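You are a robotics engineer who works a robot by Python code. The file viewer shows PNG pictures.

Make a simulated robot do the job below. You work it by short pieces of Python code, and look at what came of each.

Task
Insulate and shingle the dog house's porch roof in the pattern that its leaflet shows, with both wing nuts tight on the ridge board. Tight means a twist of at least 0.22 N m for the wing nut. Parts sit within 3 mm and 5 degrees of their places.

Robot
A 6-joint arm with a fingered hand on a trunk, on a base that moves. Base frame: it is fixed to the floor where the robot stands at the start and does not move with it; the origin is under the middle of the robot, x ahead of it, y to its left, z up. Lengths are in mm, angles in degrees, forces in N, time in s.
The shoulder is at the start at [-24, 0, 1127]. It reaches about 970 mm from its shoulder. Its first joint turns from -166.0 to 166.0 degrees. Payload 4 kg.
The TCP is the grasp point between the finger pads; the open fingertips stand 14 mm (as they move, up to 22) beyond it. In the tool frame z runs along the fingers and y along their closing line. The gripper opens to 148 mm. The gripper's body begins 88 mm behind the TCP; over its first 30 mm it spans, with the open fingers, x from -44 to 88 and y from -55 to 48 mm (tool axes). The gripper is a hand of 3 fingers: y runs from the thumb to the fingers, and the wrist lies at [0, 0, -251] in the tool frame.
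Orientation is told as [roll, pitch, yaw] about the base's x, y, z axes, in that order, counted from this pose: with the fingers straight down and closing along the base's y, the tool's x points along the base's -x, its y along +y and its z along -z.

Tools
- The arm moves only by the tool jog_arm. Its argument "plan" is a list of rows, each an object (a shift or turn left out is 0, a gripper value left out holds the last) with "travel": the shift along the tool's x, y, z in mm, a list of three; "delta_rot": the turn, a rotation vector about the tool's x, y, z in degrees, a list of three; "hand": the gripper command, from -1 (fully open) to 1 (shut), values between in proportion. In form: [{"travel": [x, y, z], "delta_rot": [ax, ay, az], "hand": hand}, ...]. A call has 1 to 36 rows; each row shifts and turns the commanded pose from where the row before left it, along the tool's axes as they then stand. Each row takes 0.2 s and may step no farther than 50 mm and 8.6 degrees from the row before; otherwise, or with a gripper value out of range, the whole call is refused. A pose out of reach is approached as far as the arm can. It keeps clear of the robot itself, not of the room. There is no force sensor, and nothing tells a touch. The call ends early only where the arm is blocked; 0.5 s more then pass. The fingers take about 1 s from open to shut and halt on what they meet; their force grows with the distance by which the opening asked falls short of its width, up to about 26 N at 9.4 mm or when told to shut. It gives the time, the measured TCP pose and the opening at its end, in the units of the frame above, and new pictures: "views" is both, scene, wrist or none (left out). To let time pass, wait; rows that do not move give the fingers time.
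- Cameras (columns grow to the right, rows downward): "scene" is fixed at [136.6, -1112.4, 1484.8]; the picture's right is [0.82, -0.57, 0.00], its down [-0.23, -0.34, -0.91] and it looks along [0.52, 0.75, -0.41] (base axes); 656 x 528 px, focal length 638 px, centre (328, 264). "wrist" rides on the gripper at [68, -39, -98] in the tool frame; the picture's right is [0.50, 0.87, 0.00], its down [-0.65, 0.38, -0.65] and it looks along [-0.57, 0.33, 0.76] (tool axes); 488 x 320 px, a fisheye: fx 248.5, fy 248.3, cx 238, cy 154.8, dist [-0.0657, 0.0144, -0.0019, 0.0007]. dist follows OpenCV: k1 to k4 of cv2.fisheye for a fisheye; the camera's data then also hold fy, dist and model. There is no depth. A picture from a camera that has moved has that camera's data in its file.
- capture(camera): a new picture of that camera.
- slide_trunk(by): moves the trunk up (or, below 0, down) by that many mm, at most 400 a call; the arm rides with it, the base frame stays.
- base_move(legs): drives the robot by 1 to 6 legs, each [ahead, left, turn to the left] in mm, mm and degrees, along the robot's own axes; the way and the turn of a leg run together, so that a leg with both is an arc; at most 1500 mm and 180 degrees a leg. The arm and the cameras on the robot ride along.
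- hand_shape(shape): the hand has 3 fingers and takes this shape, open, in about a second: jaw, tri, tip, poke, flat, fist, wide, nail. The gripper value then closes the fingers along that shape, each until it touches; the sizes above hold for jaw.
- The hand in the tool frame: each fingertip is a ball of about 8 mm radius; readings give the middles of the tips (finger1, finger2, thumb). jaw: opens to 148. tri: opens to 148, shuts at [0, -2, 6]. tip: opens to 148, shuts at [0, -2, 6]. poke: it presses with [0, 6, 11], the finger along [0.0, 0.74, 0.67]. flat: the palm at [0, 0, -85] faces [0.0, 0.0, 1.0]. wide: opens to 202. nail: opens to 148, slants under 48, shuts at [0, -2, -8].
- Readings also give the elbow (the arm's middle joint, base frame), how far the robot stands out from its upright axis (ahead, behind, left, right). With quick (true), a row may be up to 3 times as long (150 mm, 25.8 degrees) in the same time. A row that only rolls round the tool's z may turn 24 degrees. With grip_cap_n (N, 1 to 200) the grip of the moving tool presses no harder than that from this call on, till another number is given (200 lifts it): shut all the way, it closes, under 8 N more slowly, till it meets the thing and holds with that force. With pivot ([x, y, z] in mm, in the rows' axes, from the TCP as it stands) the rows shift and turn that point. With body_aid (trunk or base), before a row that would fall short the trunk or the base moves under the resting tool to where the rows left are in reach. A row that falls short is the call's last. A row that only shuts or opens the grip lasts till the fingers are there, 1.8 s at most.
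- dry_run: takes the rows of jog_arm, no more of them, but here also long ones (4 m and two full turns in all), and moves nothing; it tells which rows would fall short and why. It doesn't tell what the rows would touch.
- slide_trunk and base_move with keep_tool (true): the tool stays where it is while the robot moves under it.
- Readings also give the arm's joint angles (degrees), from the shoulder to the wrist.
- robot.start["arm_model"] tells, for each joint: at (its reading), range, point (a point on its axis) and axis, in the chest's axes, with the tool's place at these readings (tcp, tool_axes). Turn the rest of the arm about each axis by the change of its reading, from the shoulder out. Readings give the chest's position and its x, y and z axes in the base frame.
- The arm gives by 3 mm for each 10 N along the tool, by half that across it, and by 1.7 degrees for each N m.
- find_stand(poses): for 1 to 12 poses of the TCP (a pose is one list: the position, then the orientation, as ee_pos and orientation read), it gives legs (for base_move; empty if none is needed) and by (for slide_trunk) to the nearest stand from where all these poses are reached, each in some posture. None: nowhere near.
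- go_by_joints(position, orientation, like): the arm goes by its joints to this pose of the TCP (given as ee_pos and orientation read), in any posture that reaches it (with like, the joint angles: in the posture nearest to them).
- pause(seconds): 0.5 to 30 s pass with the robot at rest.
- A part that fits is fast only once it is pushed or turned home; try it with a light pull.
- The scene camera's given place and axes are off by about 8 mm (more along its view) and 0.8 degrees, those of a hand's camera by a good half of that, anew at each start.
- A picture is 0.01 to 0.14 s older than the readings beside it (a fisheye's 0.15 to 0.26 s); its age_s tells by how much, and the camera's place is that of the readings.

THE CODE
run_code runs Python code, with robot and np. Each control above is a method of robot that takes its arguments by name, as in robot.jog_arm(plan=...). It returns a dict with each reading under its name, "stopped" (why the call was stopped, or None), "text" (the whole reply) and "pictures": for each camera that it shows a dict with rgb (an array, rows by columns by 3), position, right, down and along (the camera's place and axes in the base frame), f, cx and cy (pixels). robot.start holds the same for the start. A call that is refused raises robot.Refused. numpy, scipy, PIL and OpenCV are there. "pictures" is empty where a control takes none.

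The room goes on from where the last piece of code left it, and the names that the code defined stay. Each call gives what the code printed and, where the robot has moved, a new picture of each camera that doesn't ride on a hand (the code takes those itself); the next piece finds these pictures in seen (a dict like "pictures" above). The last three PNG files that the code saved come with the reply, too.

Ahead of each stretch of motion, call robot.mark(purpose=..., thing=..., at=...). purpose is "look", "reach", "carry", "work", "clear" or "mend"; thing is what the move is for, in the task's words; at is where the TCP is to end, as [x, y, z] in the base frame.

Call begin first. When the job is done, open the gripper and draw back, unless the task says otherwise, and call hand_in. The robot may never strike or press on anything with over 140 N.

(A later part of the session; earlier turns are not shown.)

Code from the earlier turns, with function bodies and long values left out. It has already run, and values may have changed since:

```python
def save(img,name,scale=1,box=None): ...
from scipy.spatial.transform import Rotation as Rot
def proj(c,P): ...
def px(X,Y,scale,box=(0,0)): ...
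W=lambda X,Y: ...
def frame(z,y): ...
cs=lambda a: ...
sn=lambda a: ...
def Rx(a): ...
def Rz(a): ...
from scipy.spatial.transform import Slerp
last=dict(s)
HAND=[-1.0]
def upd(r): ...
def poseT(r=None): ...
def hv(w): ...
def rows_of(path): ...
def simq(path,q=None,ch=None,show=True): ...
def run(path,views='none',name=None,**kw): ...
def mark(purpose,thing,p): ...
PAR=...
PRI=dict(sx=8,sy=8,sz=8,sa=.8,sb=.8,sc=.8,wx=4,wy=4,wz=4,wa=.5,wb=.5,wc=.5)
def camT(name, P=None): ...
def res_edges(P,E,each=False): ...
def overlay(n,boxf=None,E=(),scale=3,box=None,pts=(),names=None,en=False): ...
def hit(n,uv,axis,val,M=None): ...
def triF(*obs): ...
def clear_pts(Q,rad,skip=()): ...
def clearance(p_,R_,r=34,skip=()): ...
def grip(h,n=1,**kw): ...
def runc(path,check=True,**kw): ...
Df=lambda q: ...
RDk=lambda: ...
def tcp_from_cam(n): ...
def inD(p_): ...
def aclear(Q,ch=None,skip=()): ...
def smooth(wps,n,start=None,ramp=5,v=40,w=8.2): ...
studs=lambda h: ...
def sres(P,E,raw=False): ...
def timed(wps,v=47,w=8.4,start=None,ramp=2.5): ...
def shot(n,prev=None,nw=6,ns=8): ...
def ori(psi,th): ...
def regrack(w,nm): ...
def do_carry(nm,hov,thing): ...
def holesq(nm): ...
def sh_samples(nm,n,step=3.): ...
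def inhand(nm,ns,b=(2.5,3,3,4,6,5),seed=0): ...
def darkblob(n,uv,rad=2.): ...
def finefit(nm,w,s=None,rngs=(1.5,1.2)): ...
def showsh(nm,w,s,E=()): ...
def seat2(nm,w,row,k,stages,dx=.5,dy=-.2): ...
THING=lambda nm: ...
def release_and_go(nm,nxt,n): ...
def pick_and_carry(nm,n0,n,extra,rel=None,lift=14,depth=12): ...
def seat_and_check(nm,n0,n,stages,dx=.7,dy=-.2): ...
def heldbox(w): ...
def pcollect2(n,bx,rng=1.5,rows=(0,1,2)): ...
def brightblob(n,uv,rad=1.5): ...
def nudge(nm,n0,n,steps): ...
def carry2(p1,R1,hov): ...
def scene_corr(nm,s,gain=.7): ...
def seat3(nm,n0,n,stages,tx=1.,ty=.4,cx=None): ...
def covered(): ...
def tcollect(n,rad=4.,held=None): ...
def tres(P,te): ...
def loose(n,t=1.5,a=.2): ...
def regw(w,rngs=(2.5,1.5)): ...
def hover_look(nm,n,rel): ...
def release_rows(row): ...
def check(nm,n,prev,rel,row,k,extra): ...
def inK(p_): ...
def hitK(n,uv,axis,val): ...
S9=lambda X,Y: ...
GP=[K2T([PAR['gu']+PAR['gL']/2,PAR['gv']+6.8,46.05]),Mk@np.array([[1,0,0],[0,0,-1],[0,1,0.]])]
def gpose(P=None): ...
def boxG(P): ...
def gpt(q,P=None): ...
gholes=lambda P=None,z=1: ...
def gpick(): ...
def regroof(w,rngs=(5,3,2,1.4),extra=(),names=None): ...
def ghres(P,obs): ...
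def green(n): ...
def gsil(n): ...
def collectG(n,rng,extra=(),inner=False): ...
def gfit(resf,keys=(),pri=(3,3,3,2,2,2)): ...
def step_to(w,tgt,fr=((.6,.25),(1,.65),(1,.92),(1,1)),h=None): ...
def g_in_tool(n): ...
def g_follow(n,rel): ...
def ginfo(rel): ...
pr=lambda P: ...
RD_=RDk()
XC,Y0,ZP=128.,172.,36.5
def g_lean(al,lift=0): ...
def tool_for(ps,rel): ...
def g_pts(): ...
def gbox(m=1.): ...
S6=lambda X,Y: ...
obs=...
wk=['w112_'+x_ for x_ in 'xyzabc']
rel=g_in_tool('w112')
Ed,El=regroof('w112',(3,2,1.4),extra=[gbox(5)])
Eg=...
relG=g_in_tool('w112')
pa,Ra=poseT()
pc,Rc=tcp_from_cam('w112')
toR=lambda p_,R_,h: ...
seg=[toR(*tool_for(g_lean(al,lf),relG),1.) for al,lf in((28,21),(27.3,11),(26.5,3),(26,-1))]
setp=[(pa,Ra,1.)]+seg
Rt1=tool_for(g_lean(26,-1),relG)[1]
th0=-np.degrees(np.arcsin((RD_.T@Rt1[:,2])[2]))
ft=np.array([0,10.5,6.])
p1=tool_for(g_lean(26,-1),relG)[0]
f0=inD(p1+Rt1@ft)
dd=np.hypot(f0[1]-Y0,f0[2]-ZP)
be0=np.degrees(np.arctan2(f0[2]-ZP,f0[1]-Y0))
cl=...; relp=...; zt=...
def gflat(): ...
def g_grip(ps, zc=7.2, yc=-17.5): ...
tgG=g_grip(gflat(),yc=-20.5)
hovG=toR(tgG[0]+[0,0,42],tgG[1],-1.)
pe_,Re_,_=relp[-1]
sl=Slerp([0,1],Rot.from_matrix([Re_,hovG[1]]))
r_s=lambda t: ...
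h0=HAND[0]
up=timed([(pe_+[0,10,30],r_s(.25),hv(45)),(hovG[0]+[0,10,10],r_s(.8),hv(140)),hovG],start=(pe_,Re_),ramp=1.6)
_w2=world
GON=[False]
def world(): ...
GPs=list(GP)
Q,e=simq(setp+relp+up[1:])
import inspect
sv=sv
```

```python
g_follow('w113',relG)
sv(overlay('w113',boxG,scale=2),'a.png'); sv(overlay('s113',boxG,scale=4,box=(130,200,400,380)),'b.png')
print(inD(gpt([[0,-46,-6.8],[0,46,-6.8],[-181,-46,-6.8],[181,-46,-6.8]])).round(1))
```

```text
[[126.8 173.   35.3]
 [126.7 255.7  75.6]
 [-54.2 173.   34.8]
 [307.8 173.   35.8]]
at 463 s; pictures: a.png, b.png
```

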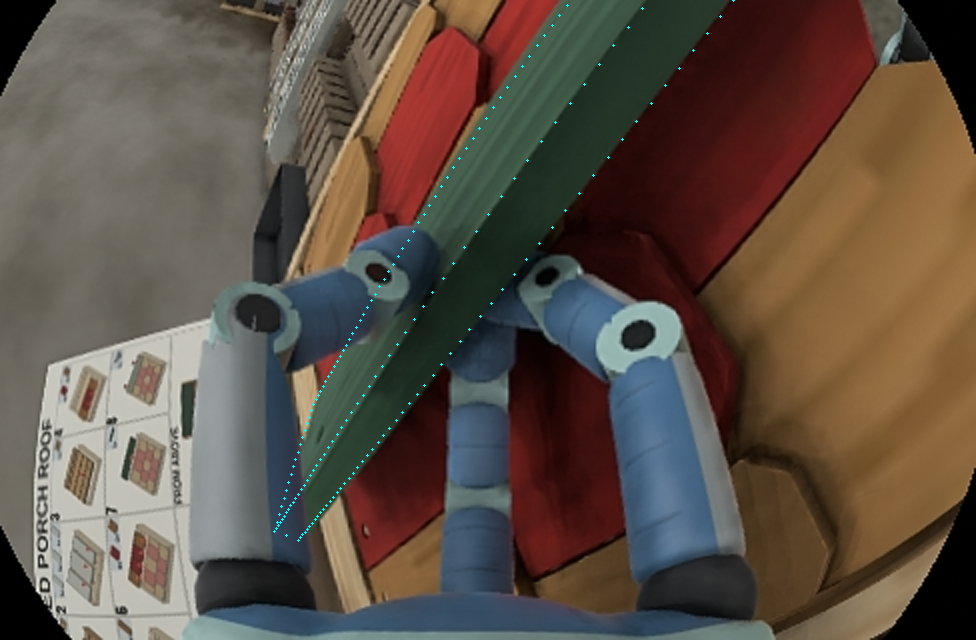

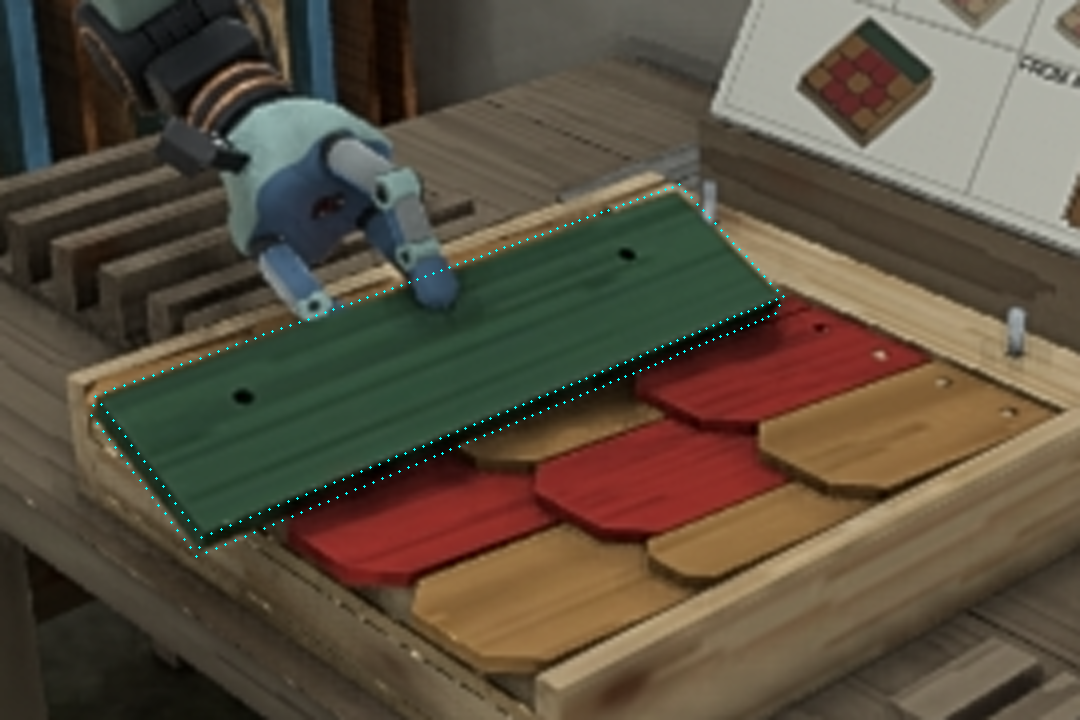

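```python
for r_ in relp: print(r_[0].round(1),r_[1][:,2].round(2),round(r_[2],2))
mark('clear','ridge board',relp[-1][0]); run([setp[-1]]+relp); shot('114','113')
sv(overlay('w114',None,scale=2),'a.png'); sv(overlay('s114',None,scale=4,box=(130,200,400,380)),'b.png')
```

```text
[159.6 272.8  94.3] [-0.  -0.9 -0.4] 0.65
[159.6 273.2  90.9] [-0.  -0.9 -0.4] 0.65
[159.6 274.7  84.7] [-0.  -0.9 -0.5] 0.65
[159.7 277.8  80.4] [-0.  -0.9 -0.5] 0.65
[159.8 286.5  80.4] [-0.  -0.8 -0.5] 0.65
[160.  299.9  82.4] [-0.  -0.8 -0.6] 0.65
t 465.4 T [159.7 300.6  79.1] z [-0.024, -0.822, -0.569] y [-0.007, 0.569, -0.822] w 20.9 q [-32.  47.  91. -47.  80. -28.] stop None
at 466 s; pictures: scene, a.png, b.png
```

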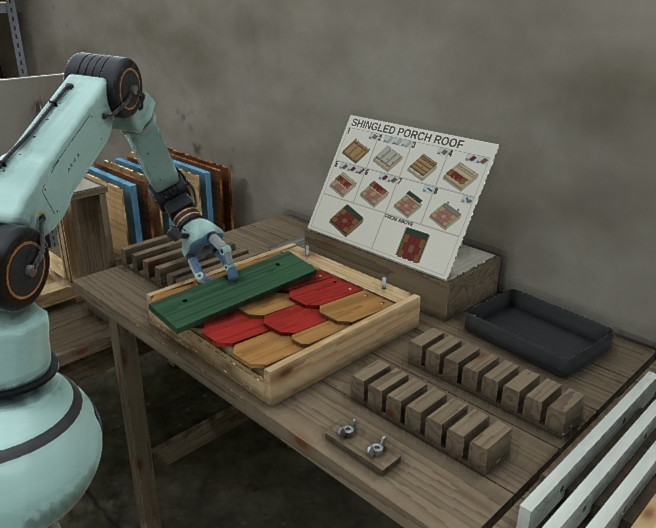

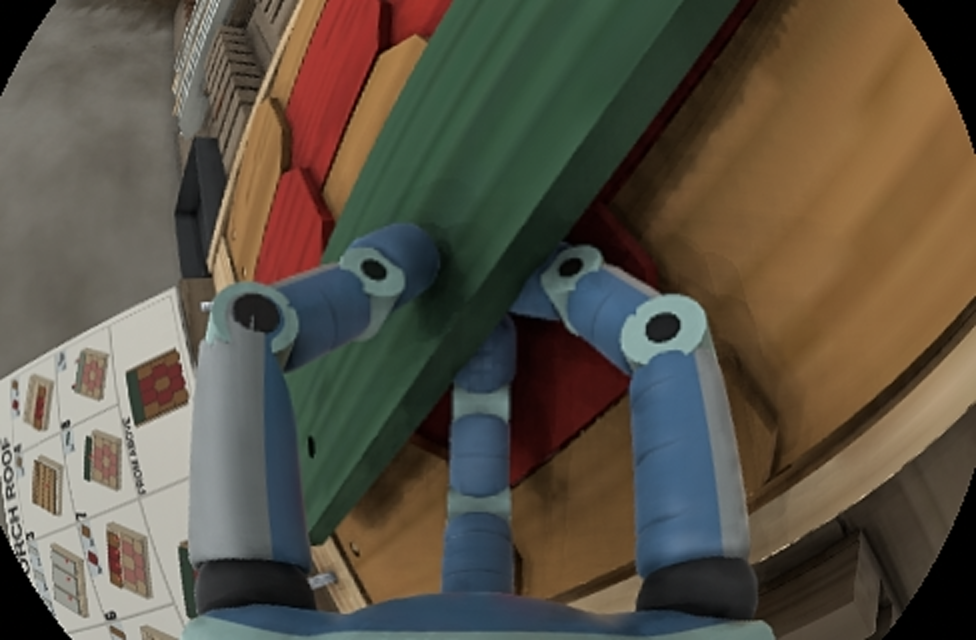

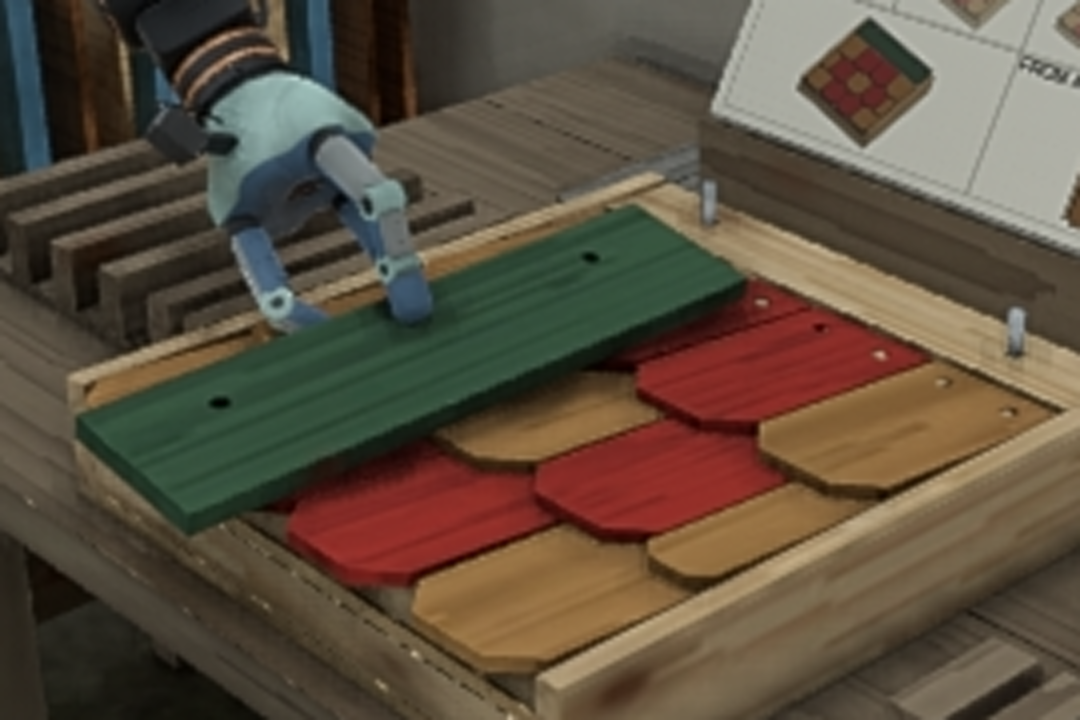

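```python
def b2(uv,box=(130,200),sc=4): return (np.array(uv)+.5)/sc-.5+box
obs=[('s114',-1,1,b2((219,402)),.3),('s114',1,1,b2((590,258)),.3),('w114',1,1,b2((311,446),(0,0),2),.8)]
cor=[('s114',(-1,1,1),b2((77,418))),('s114',(-1,-1,1),b2((188,519))),('s114',(1,1,1),b2((640,206))),('s114',(1,-1,1),b2((747,277)))]
def cres(P,cor,sg=.6):
    h=np.array([P['GL'],P['GW'],P['Gt']])/2
    return np.concatenate([(proj(camT(n,P),gpt(h*np.array(s_),P))[0]-uv)/sg for n,s_,uv in cor])
GP[:]=g_lean(12,0); GP[0]=GP[0]+[0,25,0]
print(gfit(lambda P:np.r_[ghres(P,obs),cres(P,cor)],pri=(20,20,5,15,2,5)))
Ed,El=regroof('w114',rngs=(4,3,2),extra=[gbox(3)])
for rng in(5,3,2):
    E=collectG('w114',rng)+collectG('s114',min(rng,2))
    print(gfit(lambda P:np.r_[ghres(P,obs),res_edges(P,E)*.7],pri=(5,5,5,5,2,3)))
print(inD(gpt([[0,-46,-6.8],[0,46,-6.8],[-181,-46,-6.8],[181,-46,-6.8]])).round(1))
pc,Rc=tcp_from_cam('w114'); print('tips deck',inD(pc+np.array(last['fingertips'])@Rc.T).round(1)); print('tips board',((pc+np.array(last['fingertips'])@Rc.T-GP[0])@GP[1]).round(1))
sv(overlay('w114',boxG,E,scale=2),'a.png'); sv(overlay('s114',boxG,E,scale=4,box=(130,200,400,380)),'b.png')
```

```text
[0.14, -5.26, -0.08, -1.02, 0.67, 1.97]
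w114 reg [-1.42, -1.21, 0.01, 0.34, 0.0, -0.05] rms 0.85
[0.91, 0.45, -0.05, 0.88, 0.38, -0.14]
[0.0, -0.05, -0.04, 0.0, 0.09, -0.1]
[-0.0, -0.0, -0.0, 0.0, 0.0, 0.0]
[[129.9 192.3  35.4]
 [127.2 282.3  54.3]
 [-51.  186.3  37.8]
 [310.8 198.4  33. ]]
tips deck [[118.1 275.8  46.2]
 [138.3 277.6  46.3]
 [128.  257.6  69.5]]
tips board [[ -9.2  38.2 -13.6]
 [ 11.1  39.4 -13.5]
 [ -0.2  24.9  13.1]]
at 466 s; pictures: a.png, b.png
```

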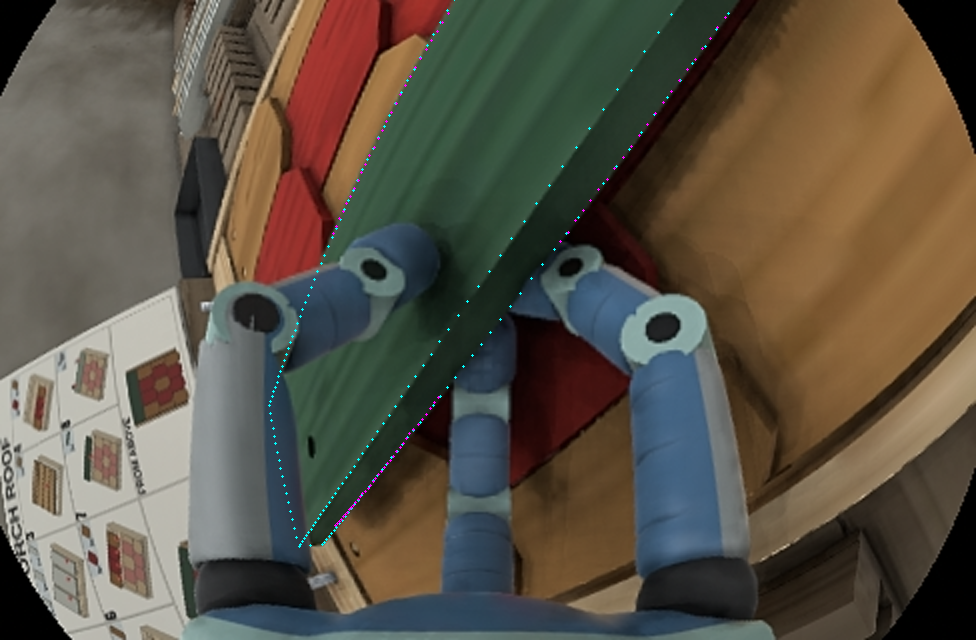

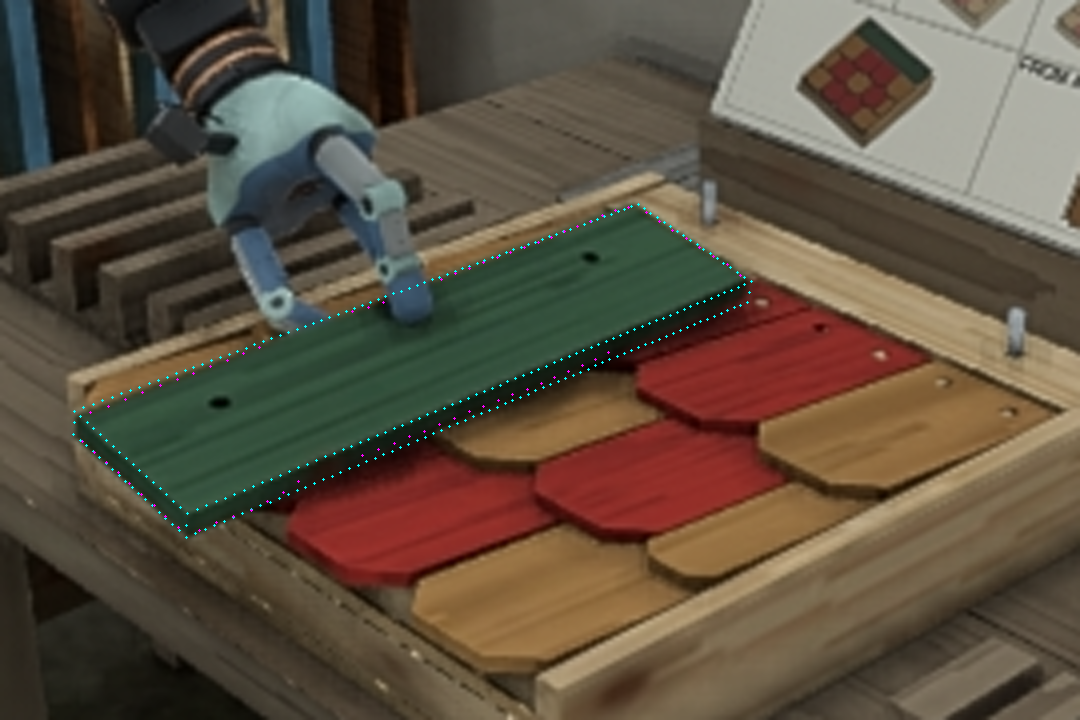

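```python
pc,Rc=tcp_from_cam('w114'); pa,Ra=poseT(); print('cam-reading',(pc-pa).round(1), np.degrees(Rot.from_matrix(Rc@Ra.T).as_rotvec()).round(2))
print('nominal finger line now',inD(pc+Rc@[0,10.5,6]).round(1), 'th',np.degrees(np.arcsin(-Rc[2,2])))
def fl_pose(x,y,z,th,r,yaw=0.):
    R_=RD_@Rz(-90)@Rz(yaw)@Rz(0); R_=Rz(yaw-0.96)@ori(-90,th); return Df([x,y,z])-R_@[0,r/2,6],R_,hv(2*(r-8))
keys=[(127,279.5,46.8,39,27),(125,282,48,44,35),(122,285,48.5,49.5,44),(119,288.5,48.5,55,53.5),(116,292,48.5,60.5,63),(114,295.5,48.5,66,72.5),(113,298,48.5,70.5,82),(113,298.5,48.5,72,82)]
out=[(pc,Rc,HAND[0])]+[fl_pose(*k,yaw=1.9*min(1,(i+1)/6)) for i,k in enumerate(keys)]
GON[0]=False
for p_,R_,h in out: print(p_.round(1),round(h,2),clearance(p_,R_,8+37*(1-h)))
Q,e=simq([(p_-(pc-pa),R_,h) for p_,R_,h in out])
print([np.round(np.r_[r_['travel'],r_['delta_rot']],1) for r_ in rows_of(out)])
```

```text
cam-reading [-2.3  0.6 -0.3] [ 0.2  0.  -0.1]
nominal finger line now [127.3 276.2  43.8] th 34.88983701773036
[157.1 301.2  78.7] 0.65 (1.2, 'B2', 12)
[156.6 301.7  83.9] 0.49 (3.4, 'B2', 12)
[154.6 300.3  87.6] 0.27 (3.9, 'B2', 12)
[151.7 298.3  90.2] 0.03 (5.7, 'B2', 12)
[148.9 296.2  91.6] -0.23 (9.8, 'B2', 26)
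[146.1 293.8  92.1] -0.49 (9.9, 'F4', 12)
[144.4 291.1  91.6] -0.74 (9.2, 'F4', 12)
[143.5 287.6  90.7] -1.0 (8.5, 'F4', 12)
[143.5 287.6  89.7] -1.0 (8.5, 'F4', 12)
rows 8 err 0.0 margin 35 max dq [2. 4. 3. 4. 5. 5.] end [-19.  26. 110. -28.  46. -51.]
[array([ 0.7, -3.9, -3.4, -4.1, -0.9,  0.7]), array([ 1.9, -3.8, -1.2, -5. , -0.2, -0.2]), array([ 2.9, -3.2, -0.4, -5.5, -0.2, -0.2]), array([ 2.8, -2.5,  0.3, -5.5, -0.2, -0.3]), array([ 2.8, -2.3,  1. , -5.5, -0.2, -0.3]), array([ 1.7, -2.1,  1.8, -5.5, -0.1, -0.3]), array([ 0.9, -2.8,  2.2, -4.5,  0. ,  0. ]), array([-0. ,  0.3,  0.9, -1.5, -0. , -0. ])]
at 466 s; pictures: none, as the robot has not moved
```

```python
mark('reach','ridge board',out[-1][0]); run(out); shot('115','114'); print(last['fingertips'])
sv(overlay('w115',None,scale=2),'a.png'); sv(overlay('s115',None,scale=4,box=(130,200,400,380)),'b.png')
```

```text
t 468.0 T [145.1 287.8  93. ] z [0.006, -0.316, -0.949] y [-0.013, 0.949, -0.316] w 147.5 q [-19.  26. 110. -28.  46. -50.] stop None
[[70.8, 41.0, 6.0], [-70.8, 41.1, 6.0], [0.3, -81.8, 5.7]]
at 468 s; pictures: scene, a.png, b.png
```

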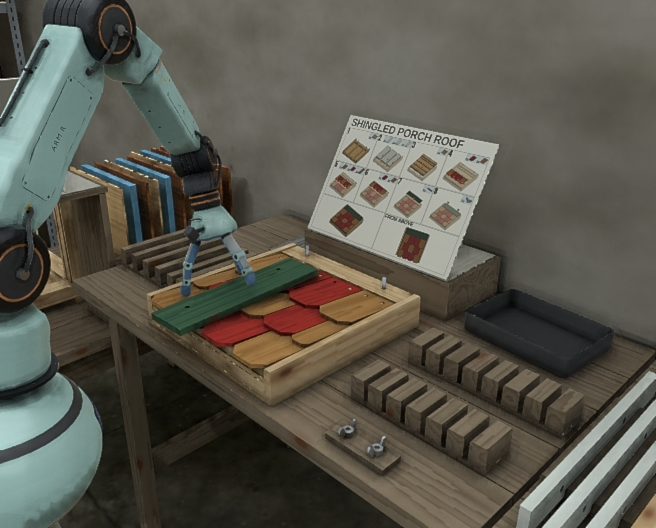

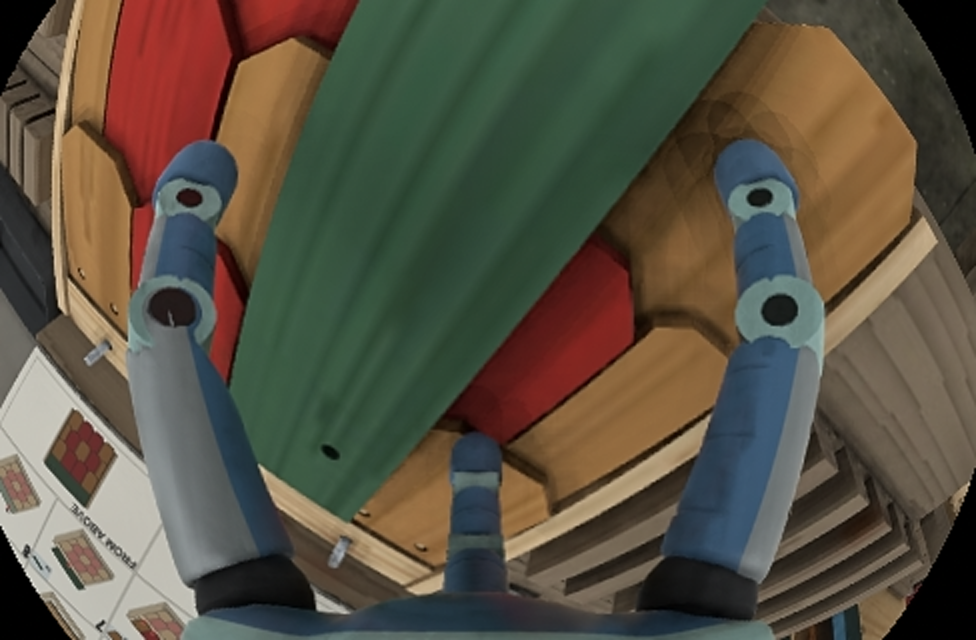

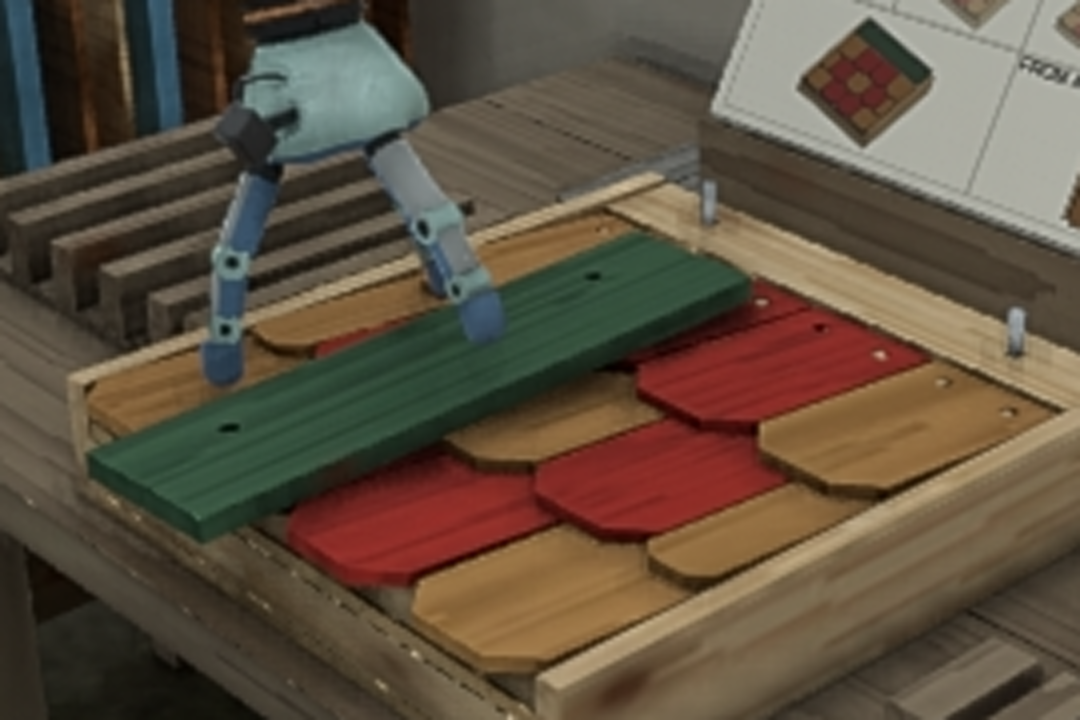

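```python
obs=[('s115',-1,1,b2((230,428)),.3),('s115',1,1,b2((592,276)),.3),('w115',1,1,b2((330,452),(0,0),2),.6)]
cor=[('s115',(-1,1,1),b2((88,453))),('s115',(-1,-1,1),b2((201,521))),('s115',(1,1,1),b2((644,227))),('s115',(1,-1,1),b2((752,279))),('w115',(1,1,1),b2((341,515),(0,0),2))]
GP[:]=[Df([130,234,43.3]),RD_@Rz(3)]
print(gfit(lambda P:np.r_[ghres(P,obs),cres(P,cor)],pri=(20,20,2,1,1,5)))
Ed,El=regroof('w115',rngs=(4,3,2),extra=[gbox(3)])
for rng in(4,2.5,2):
    E=collectG('w115',rng)+collectG('s115',min(rng,2))
    print(gfit(lambda P:np.r_[ghres(P,obs),cres(P,cor,.8),res_edges(P,E)*.7],pri=(5,5,2,2,2,3)))
print(inD(gpt([[0,-46,-6.8],[0,46,-6.8],[-181,-46,-6.8],[181,-46,-6.8]])).round(1))
pc,Rc=tcp_from_cam('w115'); print('tips deck',inD(pc+np.array(last['fingertips'])@Rc.T).round(1)); print('tips board',((pc+np.array(last['fingertips'])@Rc.T-GP[0])@GP[1]).round(1))
print(ghres(PAR,obs).round(1),cres(PAR,cor,1).round(1))
sv(overlay('w115',boxG,E,scale=2),'a.png'); sv(overlay('s115',boxG,E,scale=4,box=(130,200,400,380)),'b.png')
```

```text
[-1.35, -3.99, 0.14, 0.37, 0.11, -0.09]
w115 reg [-1.09, -0.76, -0.19, 0.18, -0.04, 0.19] rms 0.9
[1.88, 1.47, -0.97, -1.81, 0.14, 0.01]
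[0.01, 0.01, -0.01, -0.04, 0.0, 0.01]
[0.01, 0.0, -0.01, -0.0, -0.0, -0.0]
[[133.  185.4  36.9]
 [128.3 277.3  34.5]
 [-47.7 176.2  37.6]
 [313.8 194.7  36.1]]
tips deck [[ 42.  296.2  50. ]
 [183.6 300.8  50. ]
 [116.2 182.   88.7]]
tips board [[-85.3  68.9   8.9]
 [ 56.3  66.3   9.5]
 [-17.2 -49.9  44.9]]
[ 1.2  0.   2.2  1.8  0.5 -0.3] [-0.4  0.1  0.1 -1.2 -1.6  1.2  0.8 -1.1  3.5  3.2]
at 468 s; pictures: a.png, b.png
```

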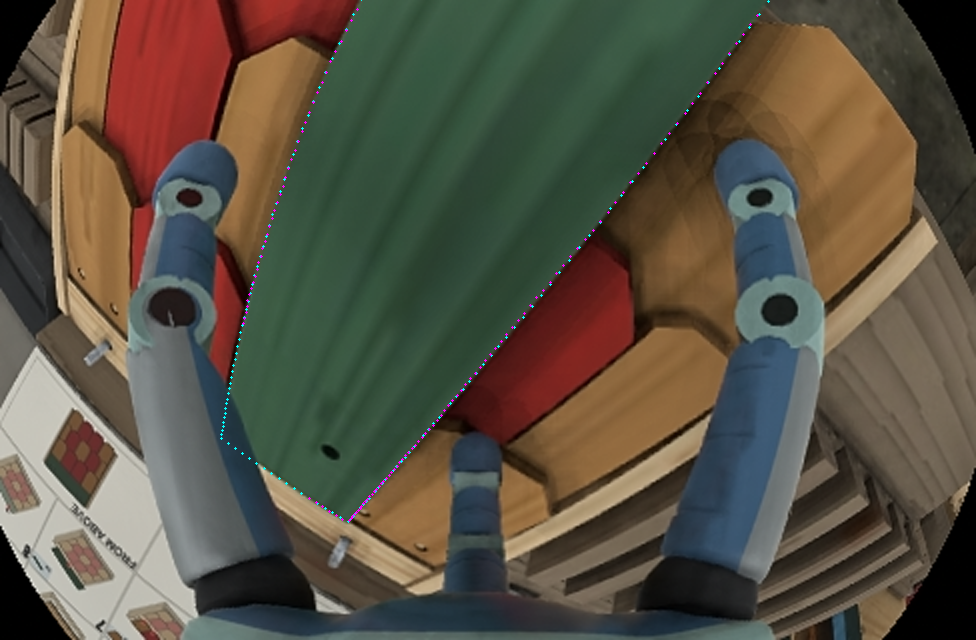

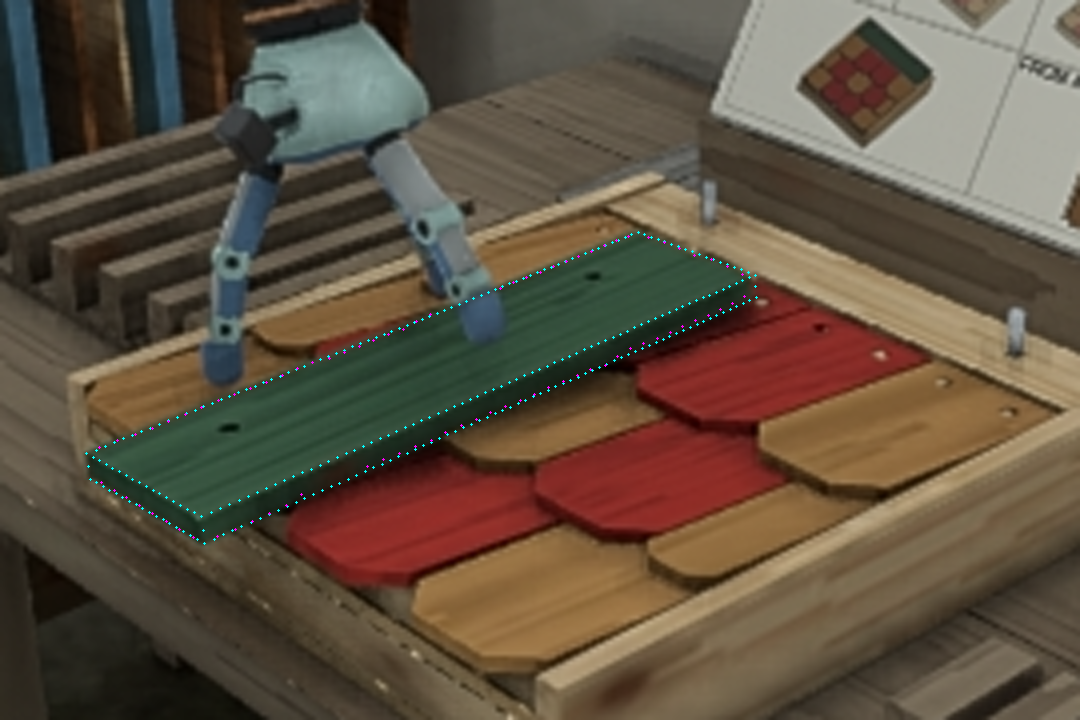

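```python
print({k:PRI.get(k) for k in['GW','GL','Gt','Ghy','Ghx']})
def flatres(P,sz=.5,sa=.3):
    p_,R_=gpose(P); Rr=RD_.T@R_; return np.r_[(inD(p_)[2]-P['Gt']/2-36.5)/sz,np.degrees(Rr[2,:2])/sa]
def gedges(n,rng,thr=25,extra=()):
    return collectG(n,rng,extra)
for rng in(2.5,2):
    E=collectG('w115',rng)+collectG('s115',min(rng,2))
    print(gfit(lambda P:np.r_[ghres(P,obs),cres(P,cor,.8),res_edges(P,E)*.7,flatres(P)],keys=['GW','Ghy'],pri=(5,5,2,2,2,3)),PAR['GW'],PAR['Ghy'])
print(inD(gpt([[0,-45,-6.8],[0,45,-6.8],[-181,-45,-6.8],[181,-45,-6.8]])).round(1))
print(ghres(PAR,obs).round(1),cres(PAR,cor,1).round(1)); print([(e[0],e[6],round(r_.mean(),2)) for e,r_ in zip(E,res_edges(PAR,E,True))])
sv(overlay('w115',boxG,E,scale=6,box=(100,150,260,290),en=True),'a.png'); save((green('w115')*255).astype(np.uint8),'b.png',2)
```

```text
{'GW': None, 'GL': None, 'Gt': None, 'Ghy': None, 'Ghx': None}
[-0.75, 0.07, 0.64, 0.05, 0.05, 0.01] 91.1780229601072 16.312254591264583
[-0.0, -0.0, 0.01, 0.0, 0.01, 0.0] 91.18090520314617 16.311353106709404
[[132.2 186.5  37.4]
 [127.6 276.3  35.2]
 [-48.5 177.2  38.4]
 [313.  195.7  36.4]]
[-0.  -0.8  1.2  1.4  0.7 -0.1] [-0.7 -0.1 -0.5 -1.5 -1.7  1.1  0.4 -1.2  3.2  3.2]
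[('w115', 'u01', np.float64(-0.05)), ('w115', 'u11', np.float64(0.08)), ('w115', 'v11', np.float64(-0.03)), ('s115', 'u00', np.float64(0.28)), ('s115', 'u11', np.float64(-0.3)), ('s115', 'v00', np.float64(-0.2)), ('s115', 'v11', np.float64(0.38))]
at 468 s; pictures: a.png, b.png
```

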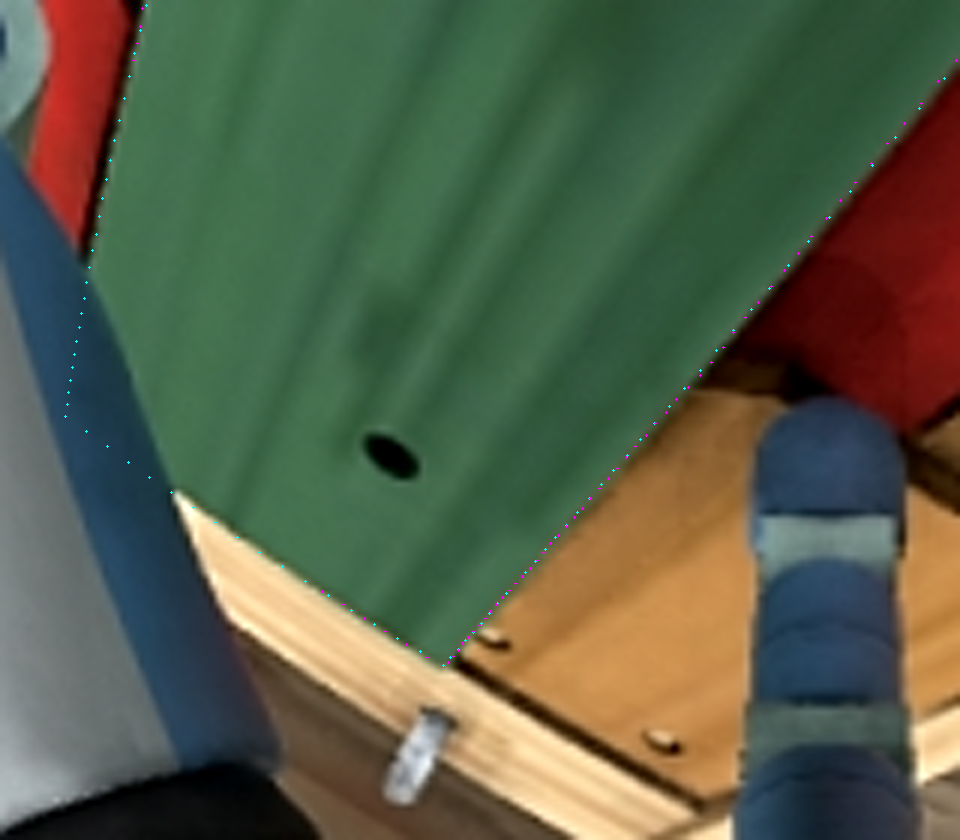

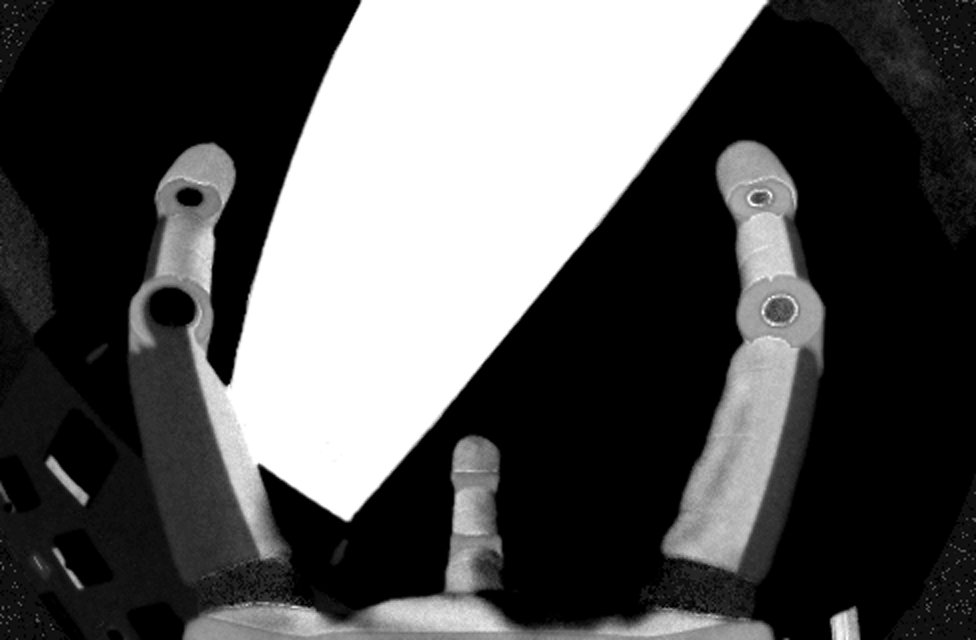

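```python
PAR['GW']=90.8
ps=(GP[0].copy(),GP[1].copy()); yawG=np.degrees(np.arctan2(ps[1][1,0],ps[1][0,0])); print(yawG)
psf=(Df([*inD(ps[0])[:2],36.4+6.8]),Rz(yawG))
pg,Rg=g_grip(psf,8.0,-19.); pg=pg+psf[1]@[-15,0,0]
pc,Rc=tcp_from_cam('w115'); pa,Ra=poseT(); print((pc-pa).round(1))
fl0=pc+Rc@[0,41,6]; fl1=pg+Rg@[0,41,6]; sl=Slerp([0,1],Rot.from_matrix([Rc,Rg]))
dn=[(pc,Rc,-1)]
for a,b,c in[(.22,.5,.1),(.58,.9,.4),(.88,1,.8),(1,1,1)]:
    R_=sl(a).as_matrix(); dn.append((fl0+(fl1-fl0)*[b,b,c]-R_@[0,41,6],R_,-1))
GON[0]=True
for p_,R_,h in dn: print(p_.round(1),clearance(p_,R_,82),clearance(p_,R_,82,skip=('G',)),((p_+R_@[0,-82,6]-GP[0])@GP[1]).round(1))
print([clearance(pg,Rg,r_,skip=('G',)) for r_ in(82,78,74,70)])
simq([(p_-(pc-pa),R_,h) for p_,R_,h in dn]);
```

```text
2.093585321930474
[-1.7 -0.1 -1.6]
[143.4 287.7  91.4] (9.9, 'F4', 12) (9.9, 'F4', 12) [-16.2 -50.2  44.1]
[143.  282.6  88.2] (9.2, 'G', 26) (9.3, 'F4', 12) [-16.3 -56.3  35.1]
[142.9 278.   82. ] (6.7, 'G', 26) (7.7, 'F4', 12) [-15.9 -61.6  19.5]
[143.1 276.3  75.9] (5.4, 'F4', 12) (5.4, 'F4', 12) [-15.3 -63.1   5.5]
[143.2 276.   73.2] (2.2, 'B4', 40) (2.2, 'B4', 40) [-15.  -63.   -0.3]
[(2.2, 'B4', 40), (2.1, 'B4', 40), (2.1, 'B4', 40), (2.1, 'B4', 40)]
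rows 4 err 0.1 margin 32 max dq [ 4.  1.  2.  9.  5. 11.] end [ -8.  24. 115.  -2.  34. -82.]
at 468 s; pictures: none, as the robot has not moved
```

```python
mark('reach','ridge board',dn[-1][0]); run(dn); grip(1,grip_cap_n=12); r=upd(robot.pause(seconds=1.0)); print(r['fingertips'],r['opening'] if 'opening' in r else ''); shot('116','115')
sv(overlay('w116',boxG,scale=2),'a.png'); sv(overlay('s116',boxG,scale=4,box=(130,200,400,380)),'b.png')
```

```text
t 469.7 T [143.6 277.8  73. ] z [0.002, 0.002, -1.0] y [-0.031, 1.0, 0.002] w 147.5 q [ -8.  24. 115.  -2.  33. -82.] stop None
t 471.2 T [143.8 277.9  73. ] z [0.002, 0.0, -1.0] y [-0.031, 1.0, 0.0] w 121.5 q [ -8.  24. 115.  -2.  33. -82.] stop None
[[56.9, 32.1, 5.6], [-57.0, 32.7, 5.4], [0.3, -74.5, 6.4]]
[[56.1, 31.9, 5.9], [-50.6, 32.2, 5.3], [-0.2, -75.5, 5.7]]
at 473 s; pictures: scene, a.png, b.png
```

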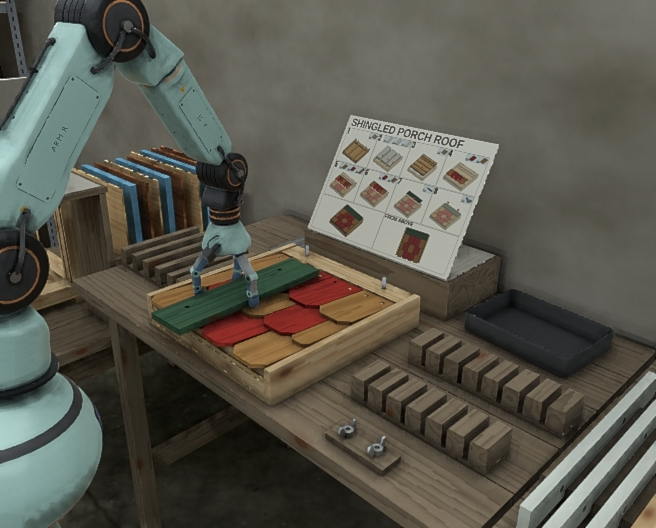

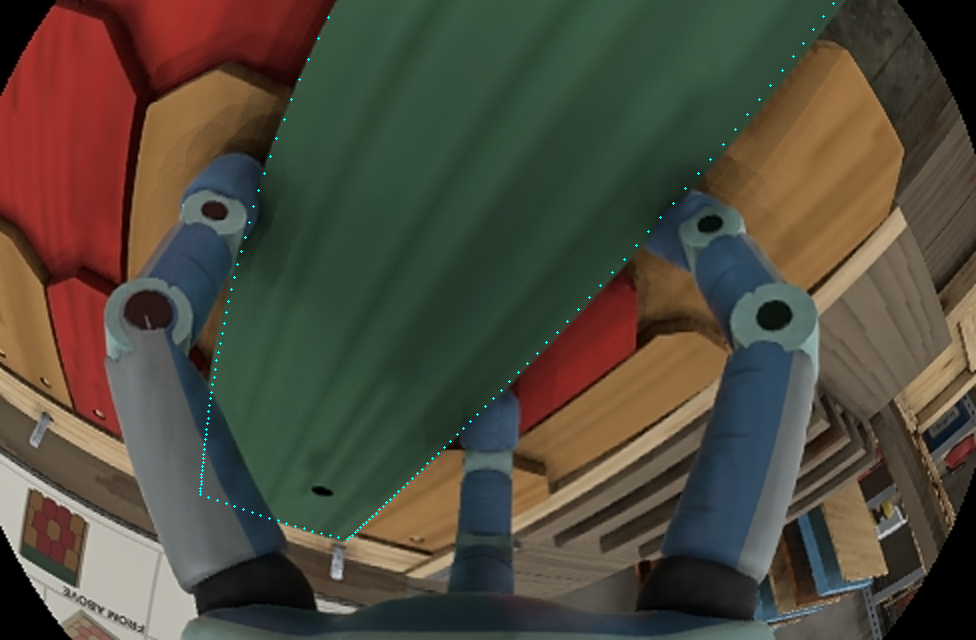

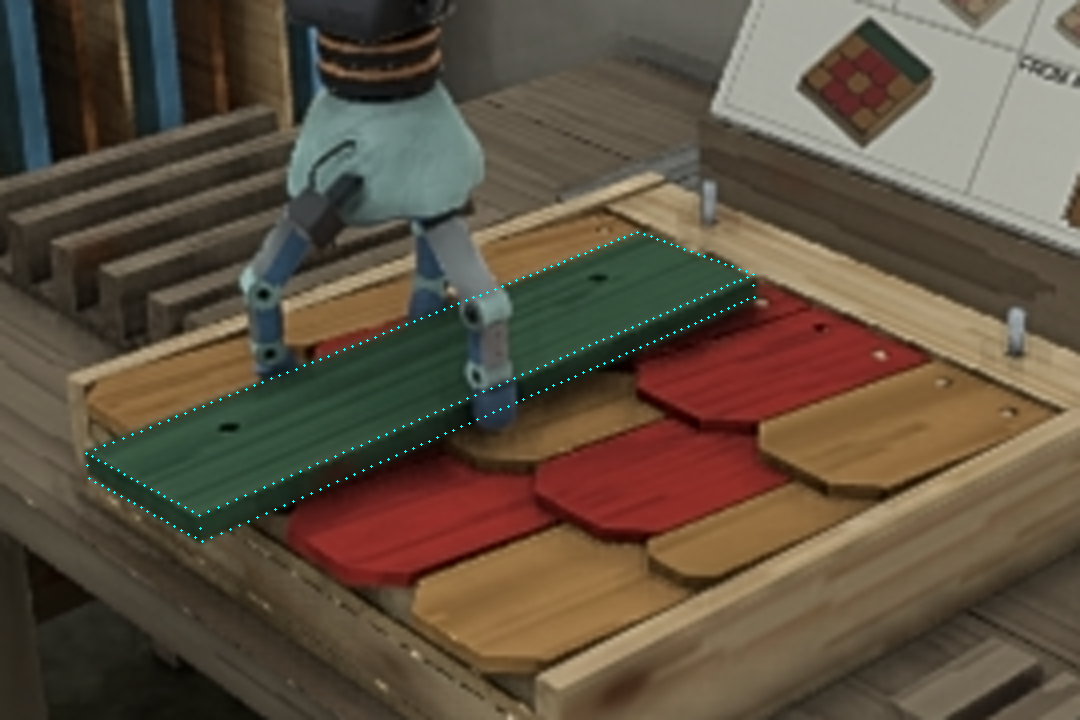

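```python
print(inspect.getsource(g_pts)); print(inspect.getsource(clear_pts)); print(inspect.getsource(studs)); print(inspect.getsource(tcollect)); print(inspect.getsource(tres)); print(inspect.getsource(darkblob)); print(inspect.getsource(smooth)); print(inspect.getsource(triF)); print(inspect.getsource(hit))
r=robot.capture(camera='wrist'); print(r.get('fingertips'))
Ed,El=regroof('w116',rngs=(4,3,2),extra=[gbox(3)])
obs=[('s116',-1,1,b2((229,427)),.3),('s116',1,1,b2((597,278)),.3),('w116',1,1,b2((322,491),(0,0),2),.5)]
for rng in(4,2.5,2):
    E=collectG('w116',rng)+collectG('s116',min(rng,2))
    print(gfit(lambda P:np.r_[ghres(P,obs),res_edges(P,E)*.7,flatres(P,.7,.7)],pri=(5,5,2,2,2,3)))
relG=g_in_tool('w116'); print(relG[0].round(1),relG[1].round(3)); print(ghres(PAR,obs).round(1))
print('tips board',((np.array(last['fingertips'])-relG[0])@relG[1]).round(1))
sv(overlay('w116',boxG,E,scale=2,pts=np.r_[studs(57.65),studs(83.5)]),'a.png'); sv(overlay('w116',None,scale=10,box=(0,195,50,235),pts=np.r_[studs(57.65),studs(83.5)]),'b.png'); sv(overlay('w116',None,scale=10,box=(145,260,195,300),pts=np.r_[studs(57.65),studs(83.5)]),'c.png')
```

```text
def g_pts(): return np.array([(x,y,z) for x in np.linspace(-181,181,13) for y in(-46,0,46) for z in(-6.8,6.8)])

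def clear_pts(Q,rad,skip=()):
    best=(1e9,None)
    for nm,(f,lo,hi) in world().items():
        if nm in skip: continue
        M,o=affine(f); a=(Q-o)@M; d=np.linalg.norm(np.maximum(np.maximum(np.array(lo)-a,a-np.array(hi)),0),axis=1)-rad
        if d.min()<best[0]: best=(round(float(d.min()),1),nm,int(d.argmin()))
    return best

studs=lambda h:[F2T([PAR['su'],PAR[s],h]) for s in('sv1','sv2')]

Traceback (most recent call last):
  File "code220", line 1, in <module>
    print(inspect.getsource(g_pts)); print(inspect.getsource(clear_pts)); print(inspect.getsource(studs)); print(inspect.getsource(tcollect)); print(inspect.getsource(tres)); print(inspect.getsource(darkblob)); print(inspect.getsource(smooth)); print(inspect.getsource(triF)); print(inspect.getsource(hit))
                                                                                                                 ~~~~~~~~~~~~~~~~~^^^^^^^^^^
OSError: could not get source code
at 473 s; pictures: none, as the robot has not moved
```

```python
r=robot.capture(camera='wrist'); print(r.get('fingertips'))
Ed,El=regroof('w116',rngs=(4,3,2),extra=[gbox(3)])
obs=[('s116',-1,1,b2((229,427)),.3),('s116',1,1,b2((597,278)),.3),('w116',1,1,b2((322,491),(0,0),2),.5)]
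for rng in(4,2.5,2):
    E=collectG('w116',rng)+collectG('s116',min(rng,2))
    print(gfit(lambda P:np.r_[ghres(P,obs),res_edges(P,E)*.7,flatres(P,.7,.7)],pri=(5,5,2,2,2,3)))
relG=g_in_tool('w116'); print(relG[0].round(1),relG[1].round(3)); print(ghres(PAR,obs).round(1))
print('tips board',((np.array(last['fingertips'])-relG[0])@relG[1]).round(1))
SP=np.r_[studs(57.65),studs(83.5)]
sv(overlay('w116',boxG,E,scale=2,pts=SP),'a.png'); sv(np.hstack([overlay('w116',None,scale=10,box=(0,195,50,235),pts=SP),overlay('w116',None,scale=10,box=(145,260,195,300),pts=SP)]),'c.png')
```

```text
None
w116 reg [-2.21, -2.03, -0.12, -0.07, -0.02, 0.03] rms 0.84
[-0.95, -1.8, 0.93, 0.16, 0.18, -0.75]
[-0.02, -0.04, 0.05, 0.05, 0.01, -0.01]
[0.0, 0.0, -0.0, 0.0, 0.0, 0.0]
[-15.5 -20.7   5.3] [[-1. -0. -0.]
 [-0.  1.  0.]
 [ 0.  0. -1.]]
[-0.2 -1.6 -0.2  0.6  0.2 -0.1]
tips board [[-60.6  52.1  -1. ]
 [ 24.9  50.8   0.8]
 [-15.1 -51.6  -1.6]]
at 473 s; pictures: a.png, c.png
```

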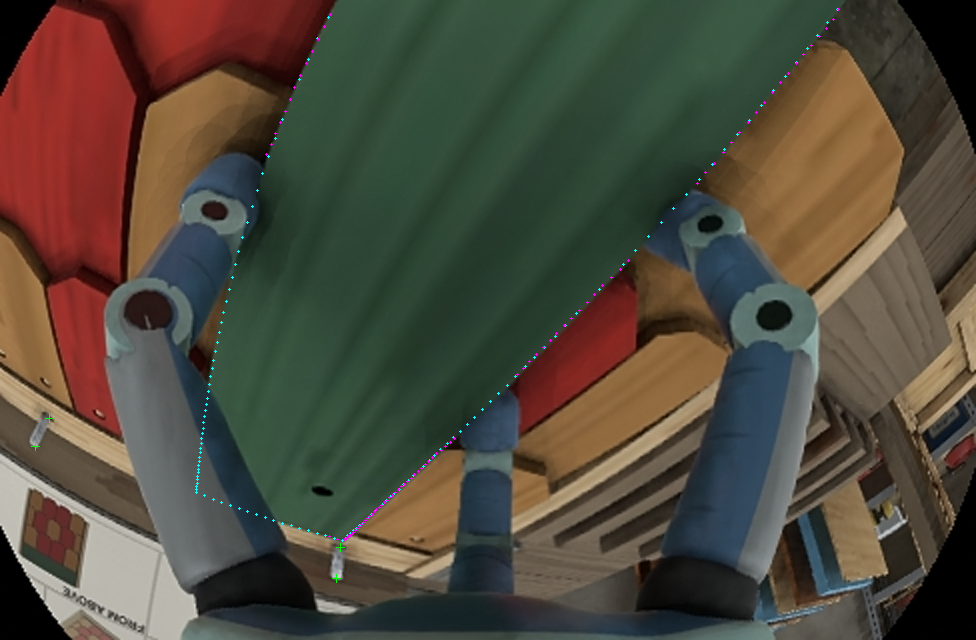

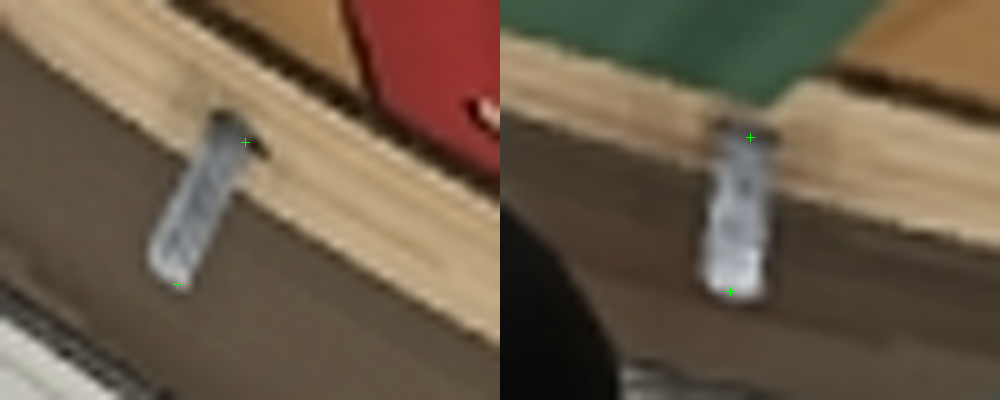

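```python
print(last['fingertips'])
for i in range(3):
    r=upd(robot.pause(seconds=0.7)); print(r['fingertips'])
```

```text
[[44.7, 31.8, 6.9], [-40.8, 29.9, 5.9], [0.0, -72.2, 5.6]]
[[45.8, 29.5, 6.7], [-42.4, 29.6, 5.6], [0.0, -73.2, 5.3]]
[[45.8, 29.5, 6.7], [-42.2, 29.6, 5.3], [0.0, -73.2, 5.3]]
[[45.8, 29.5, 6.7], [-42.2, 29.6, 5.3], [0.0, -73.2, 5.3]]
at 475 s; pictures: scene
```

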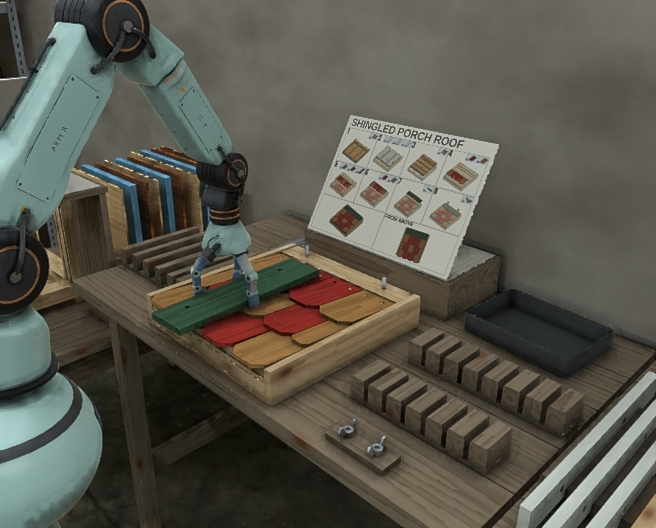

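```python
pa,Ra=poseT()
lift=[(pa+[0,0,z_],Ra,1) for z_ in(0,3,11,23,32)]
tgtG=lambda dz=0:(np.mean(studs(57.65),0)+Rz(PAR['yaw'])@[-PAR['Ghy'],0,0]+[0,0,6.8+dz],Rz(PAR['yaw']-90))
print(tgtG(),inD(tgtG()[0]))
mark('carry','ridge board',tool_for(tgtG(),relG)[0]); runc(lift); print(last['fingertips']); shot('117','116'); g_follow('w117',relG)
sv(overlay('w117',boxG,scale=2),'a.png'); sv(overlay('s117',boxG,scale=4,box=(130,200,400,380)),'b.png')
```

```text
(array([391.4, 203.7,  57.9]), array([[-0.,  1.,  0.],
       [-1., -0., -0.],
       [-0.,  0.,  1.]])) [363.2 181.1  35. ]
rows 4 err 0.2 margin 32 max dq [0. 1. 0. 0. 2. 0.] end [ -8.  20. 114.  -1.  38. -82.]
t 475.9 T [144.2 275.9 104.6] z [0.002, 0.002, -1.0] y [-0.033, 0.999, 0.002] w 100.0 q [ -8.  20. 114.  -2.  38. -82.] stop None
[[47.1, 28.7, 8.1], [-40.9, 28.4, 5.7], [-0.3, -73.9, 5.3]]
at 476 s; pictures: scene, a.png, b.png
```

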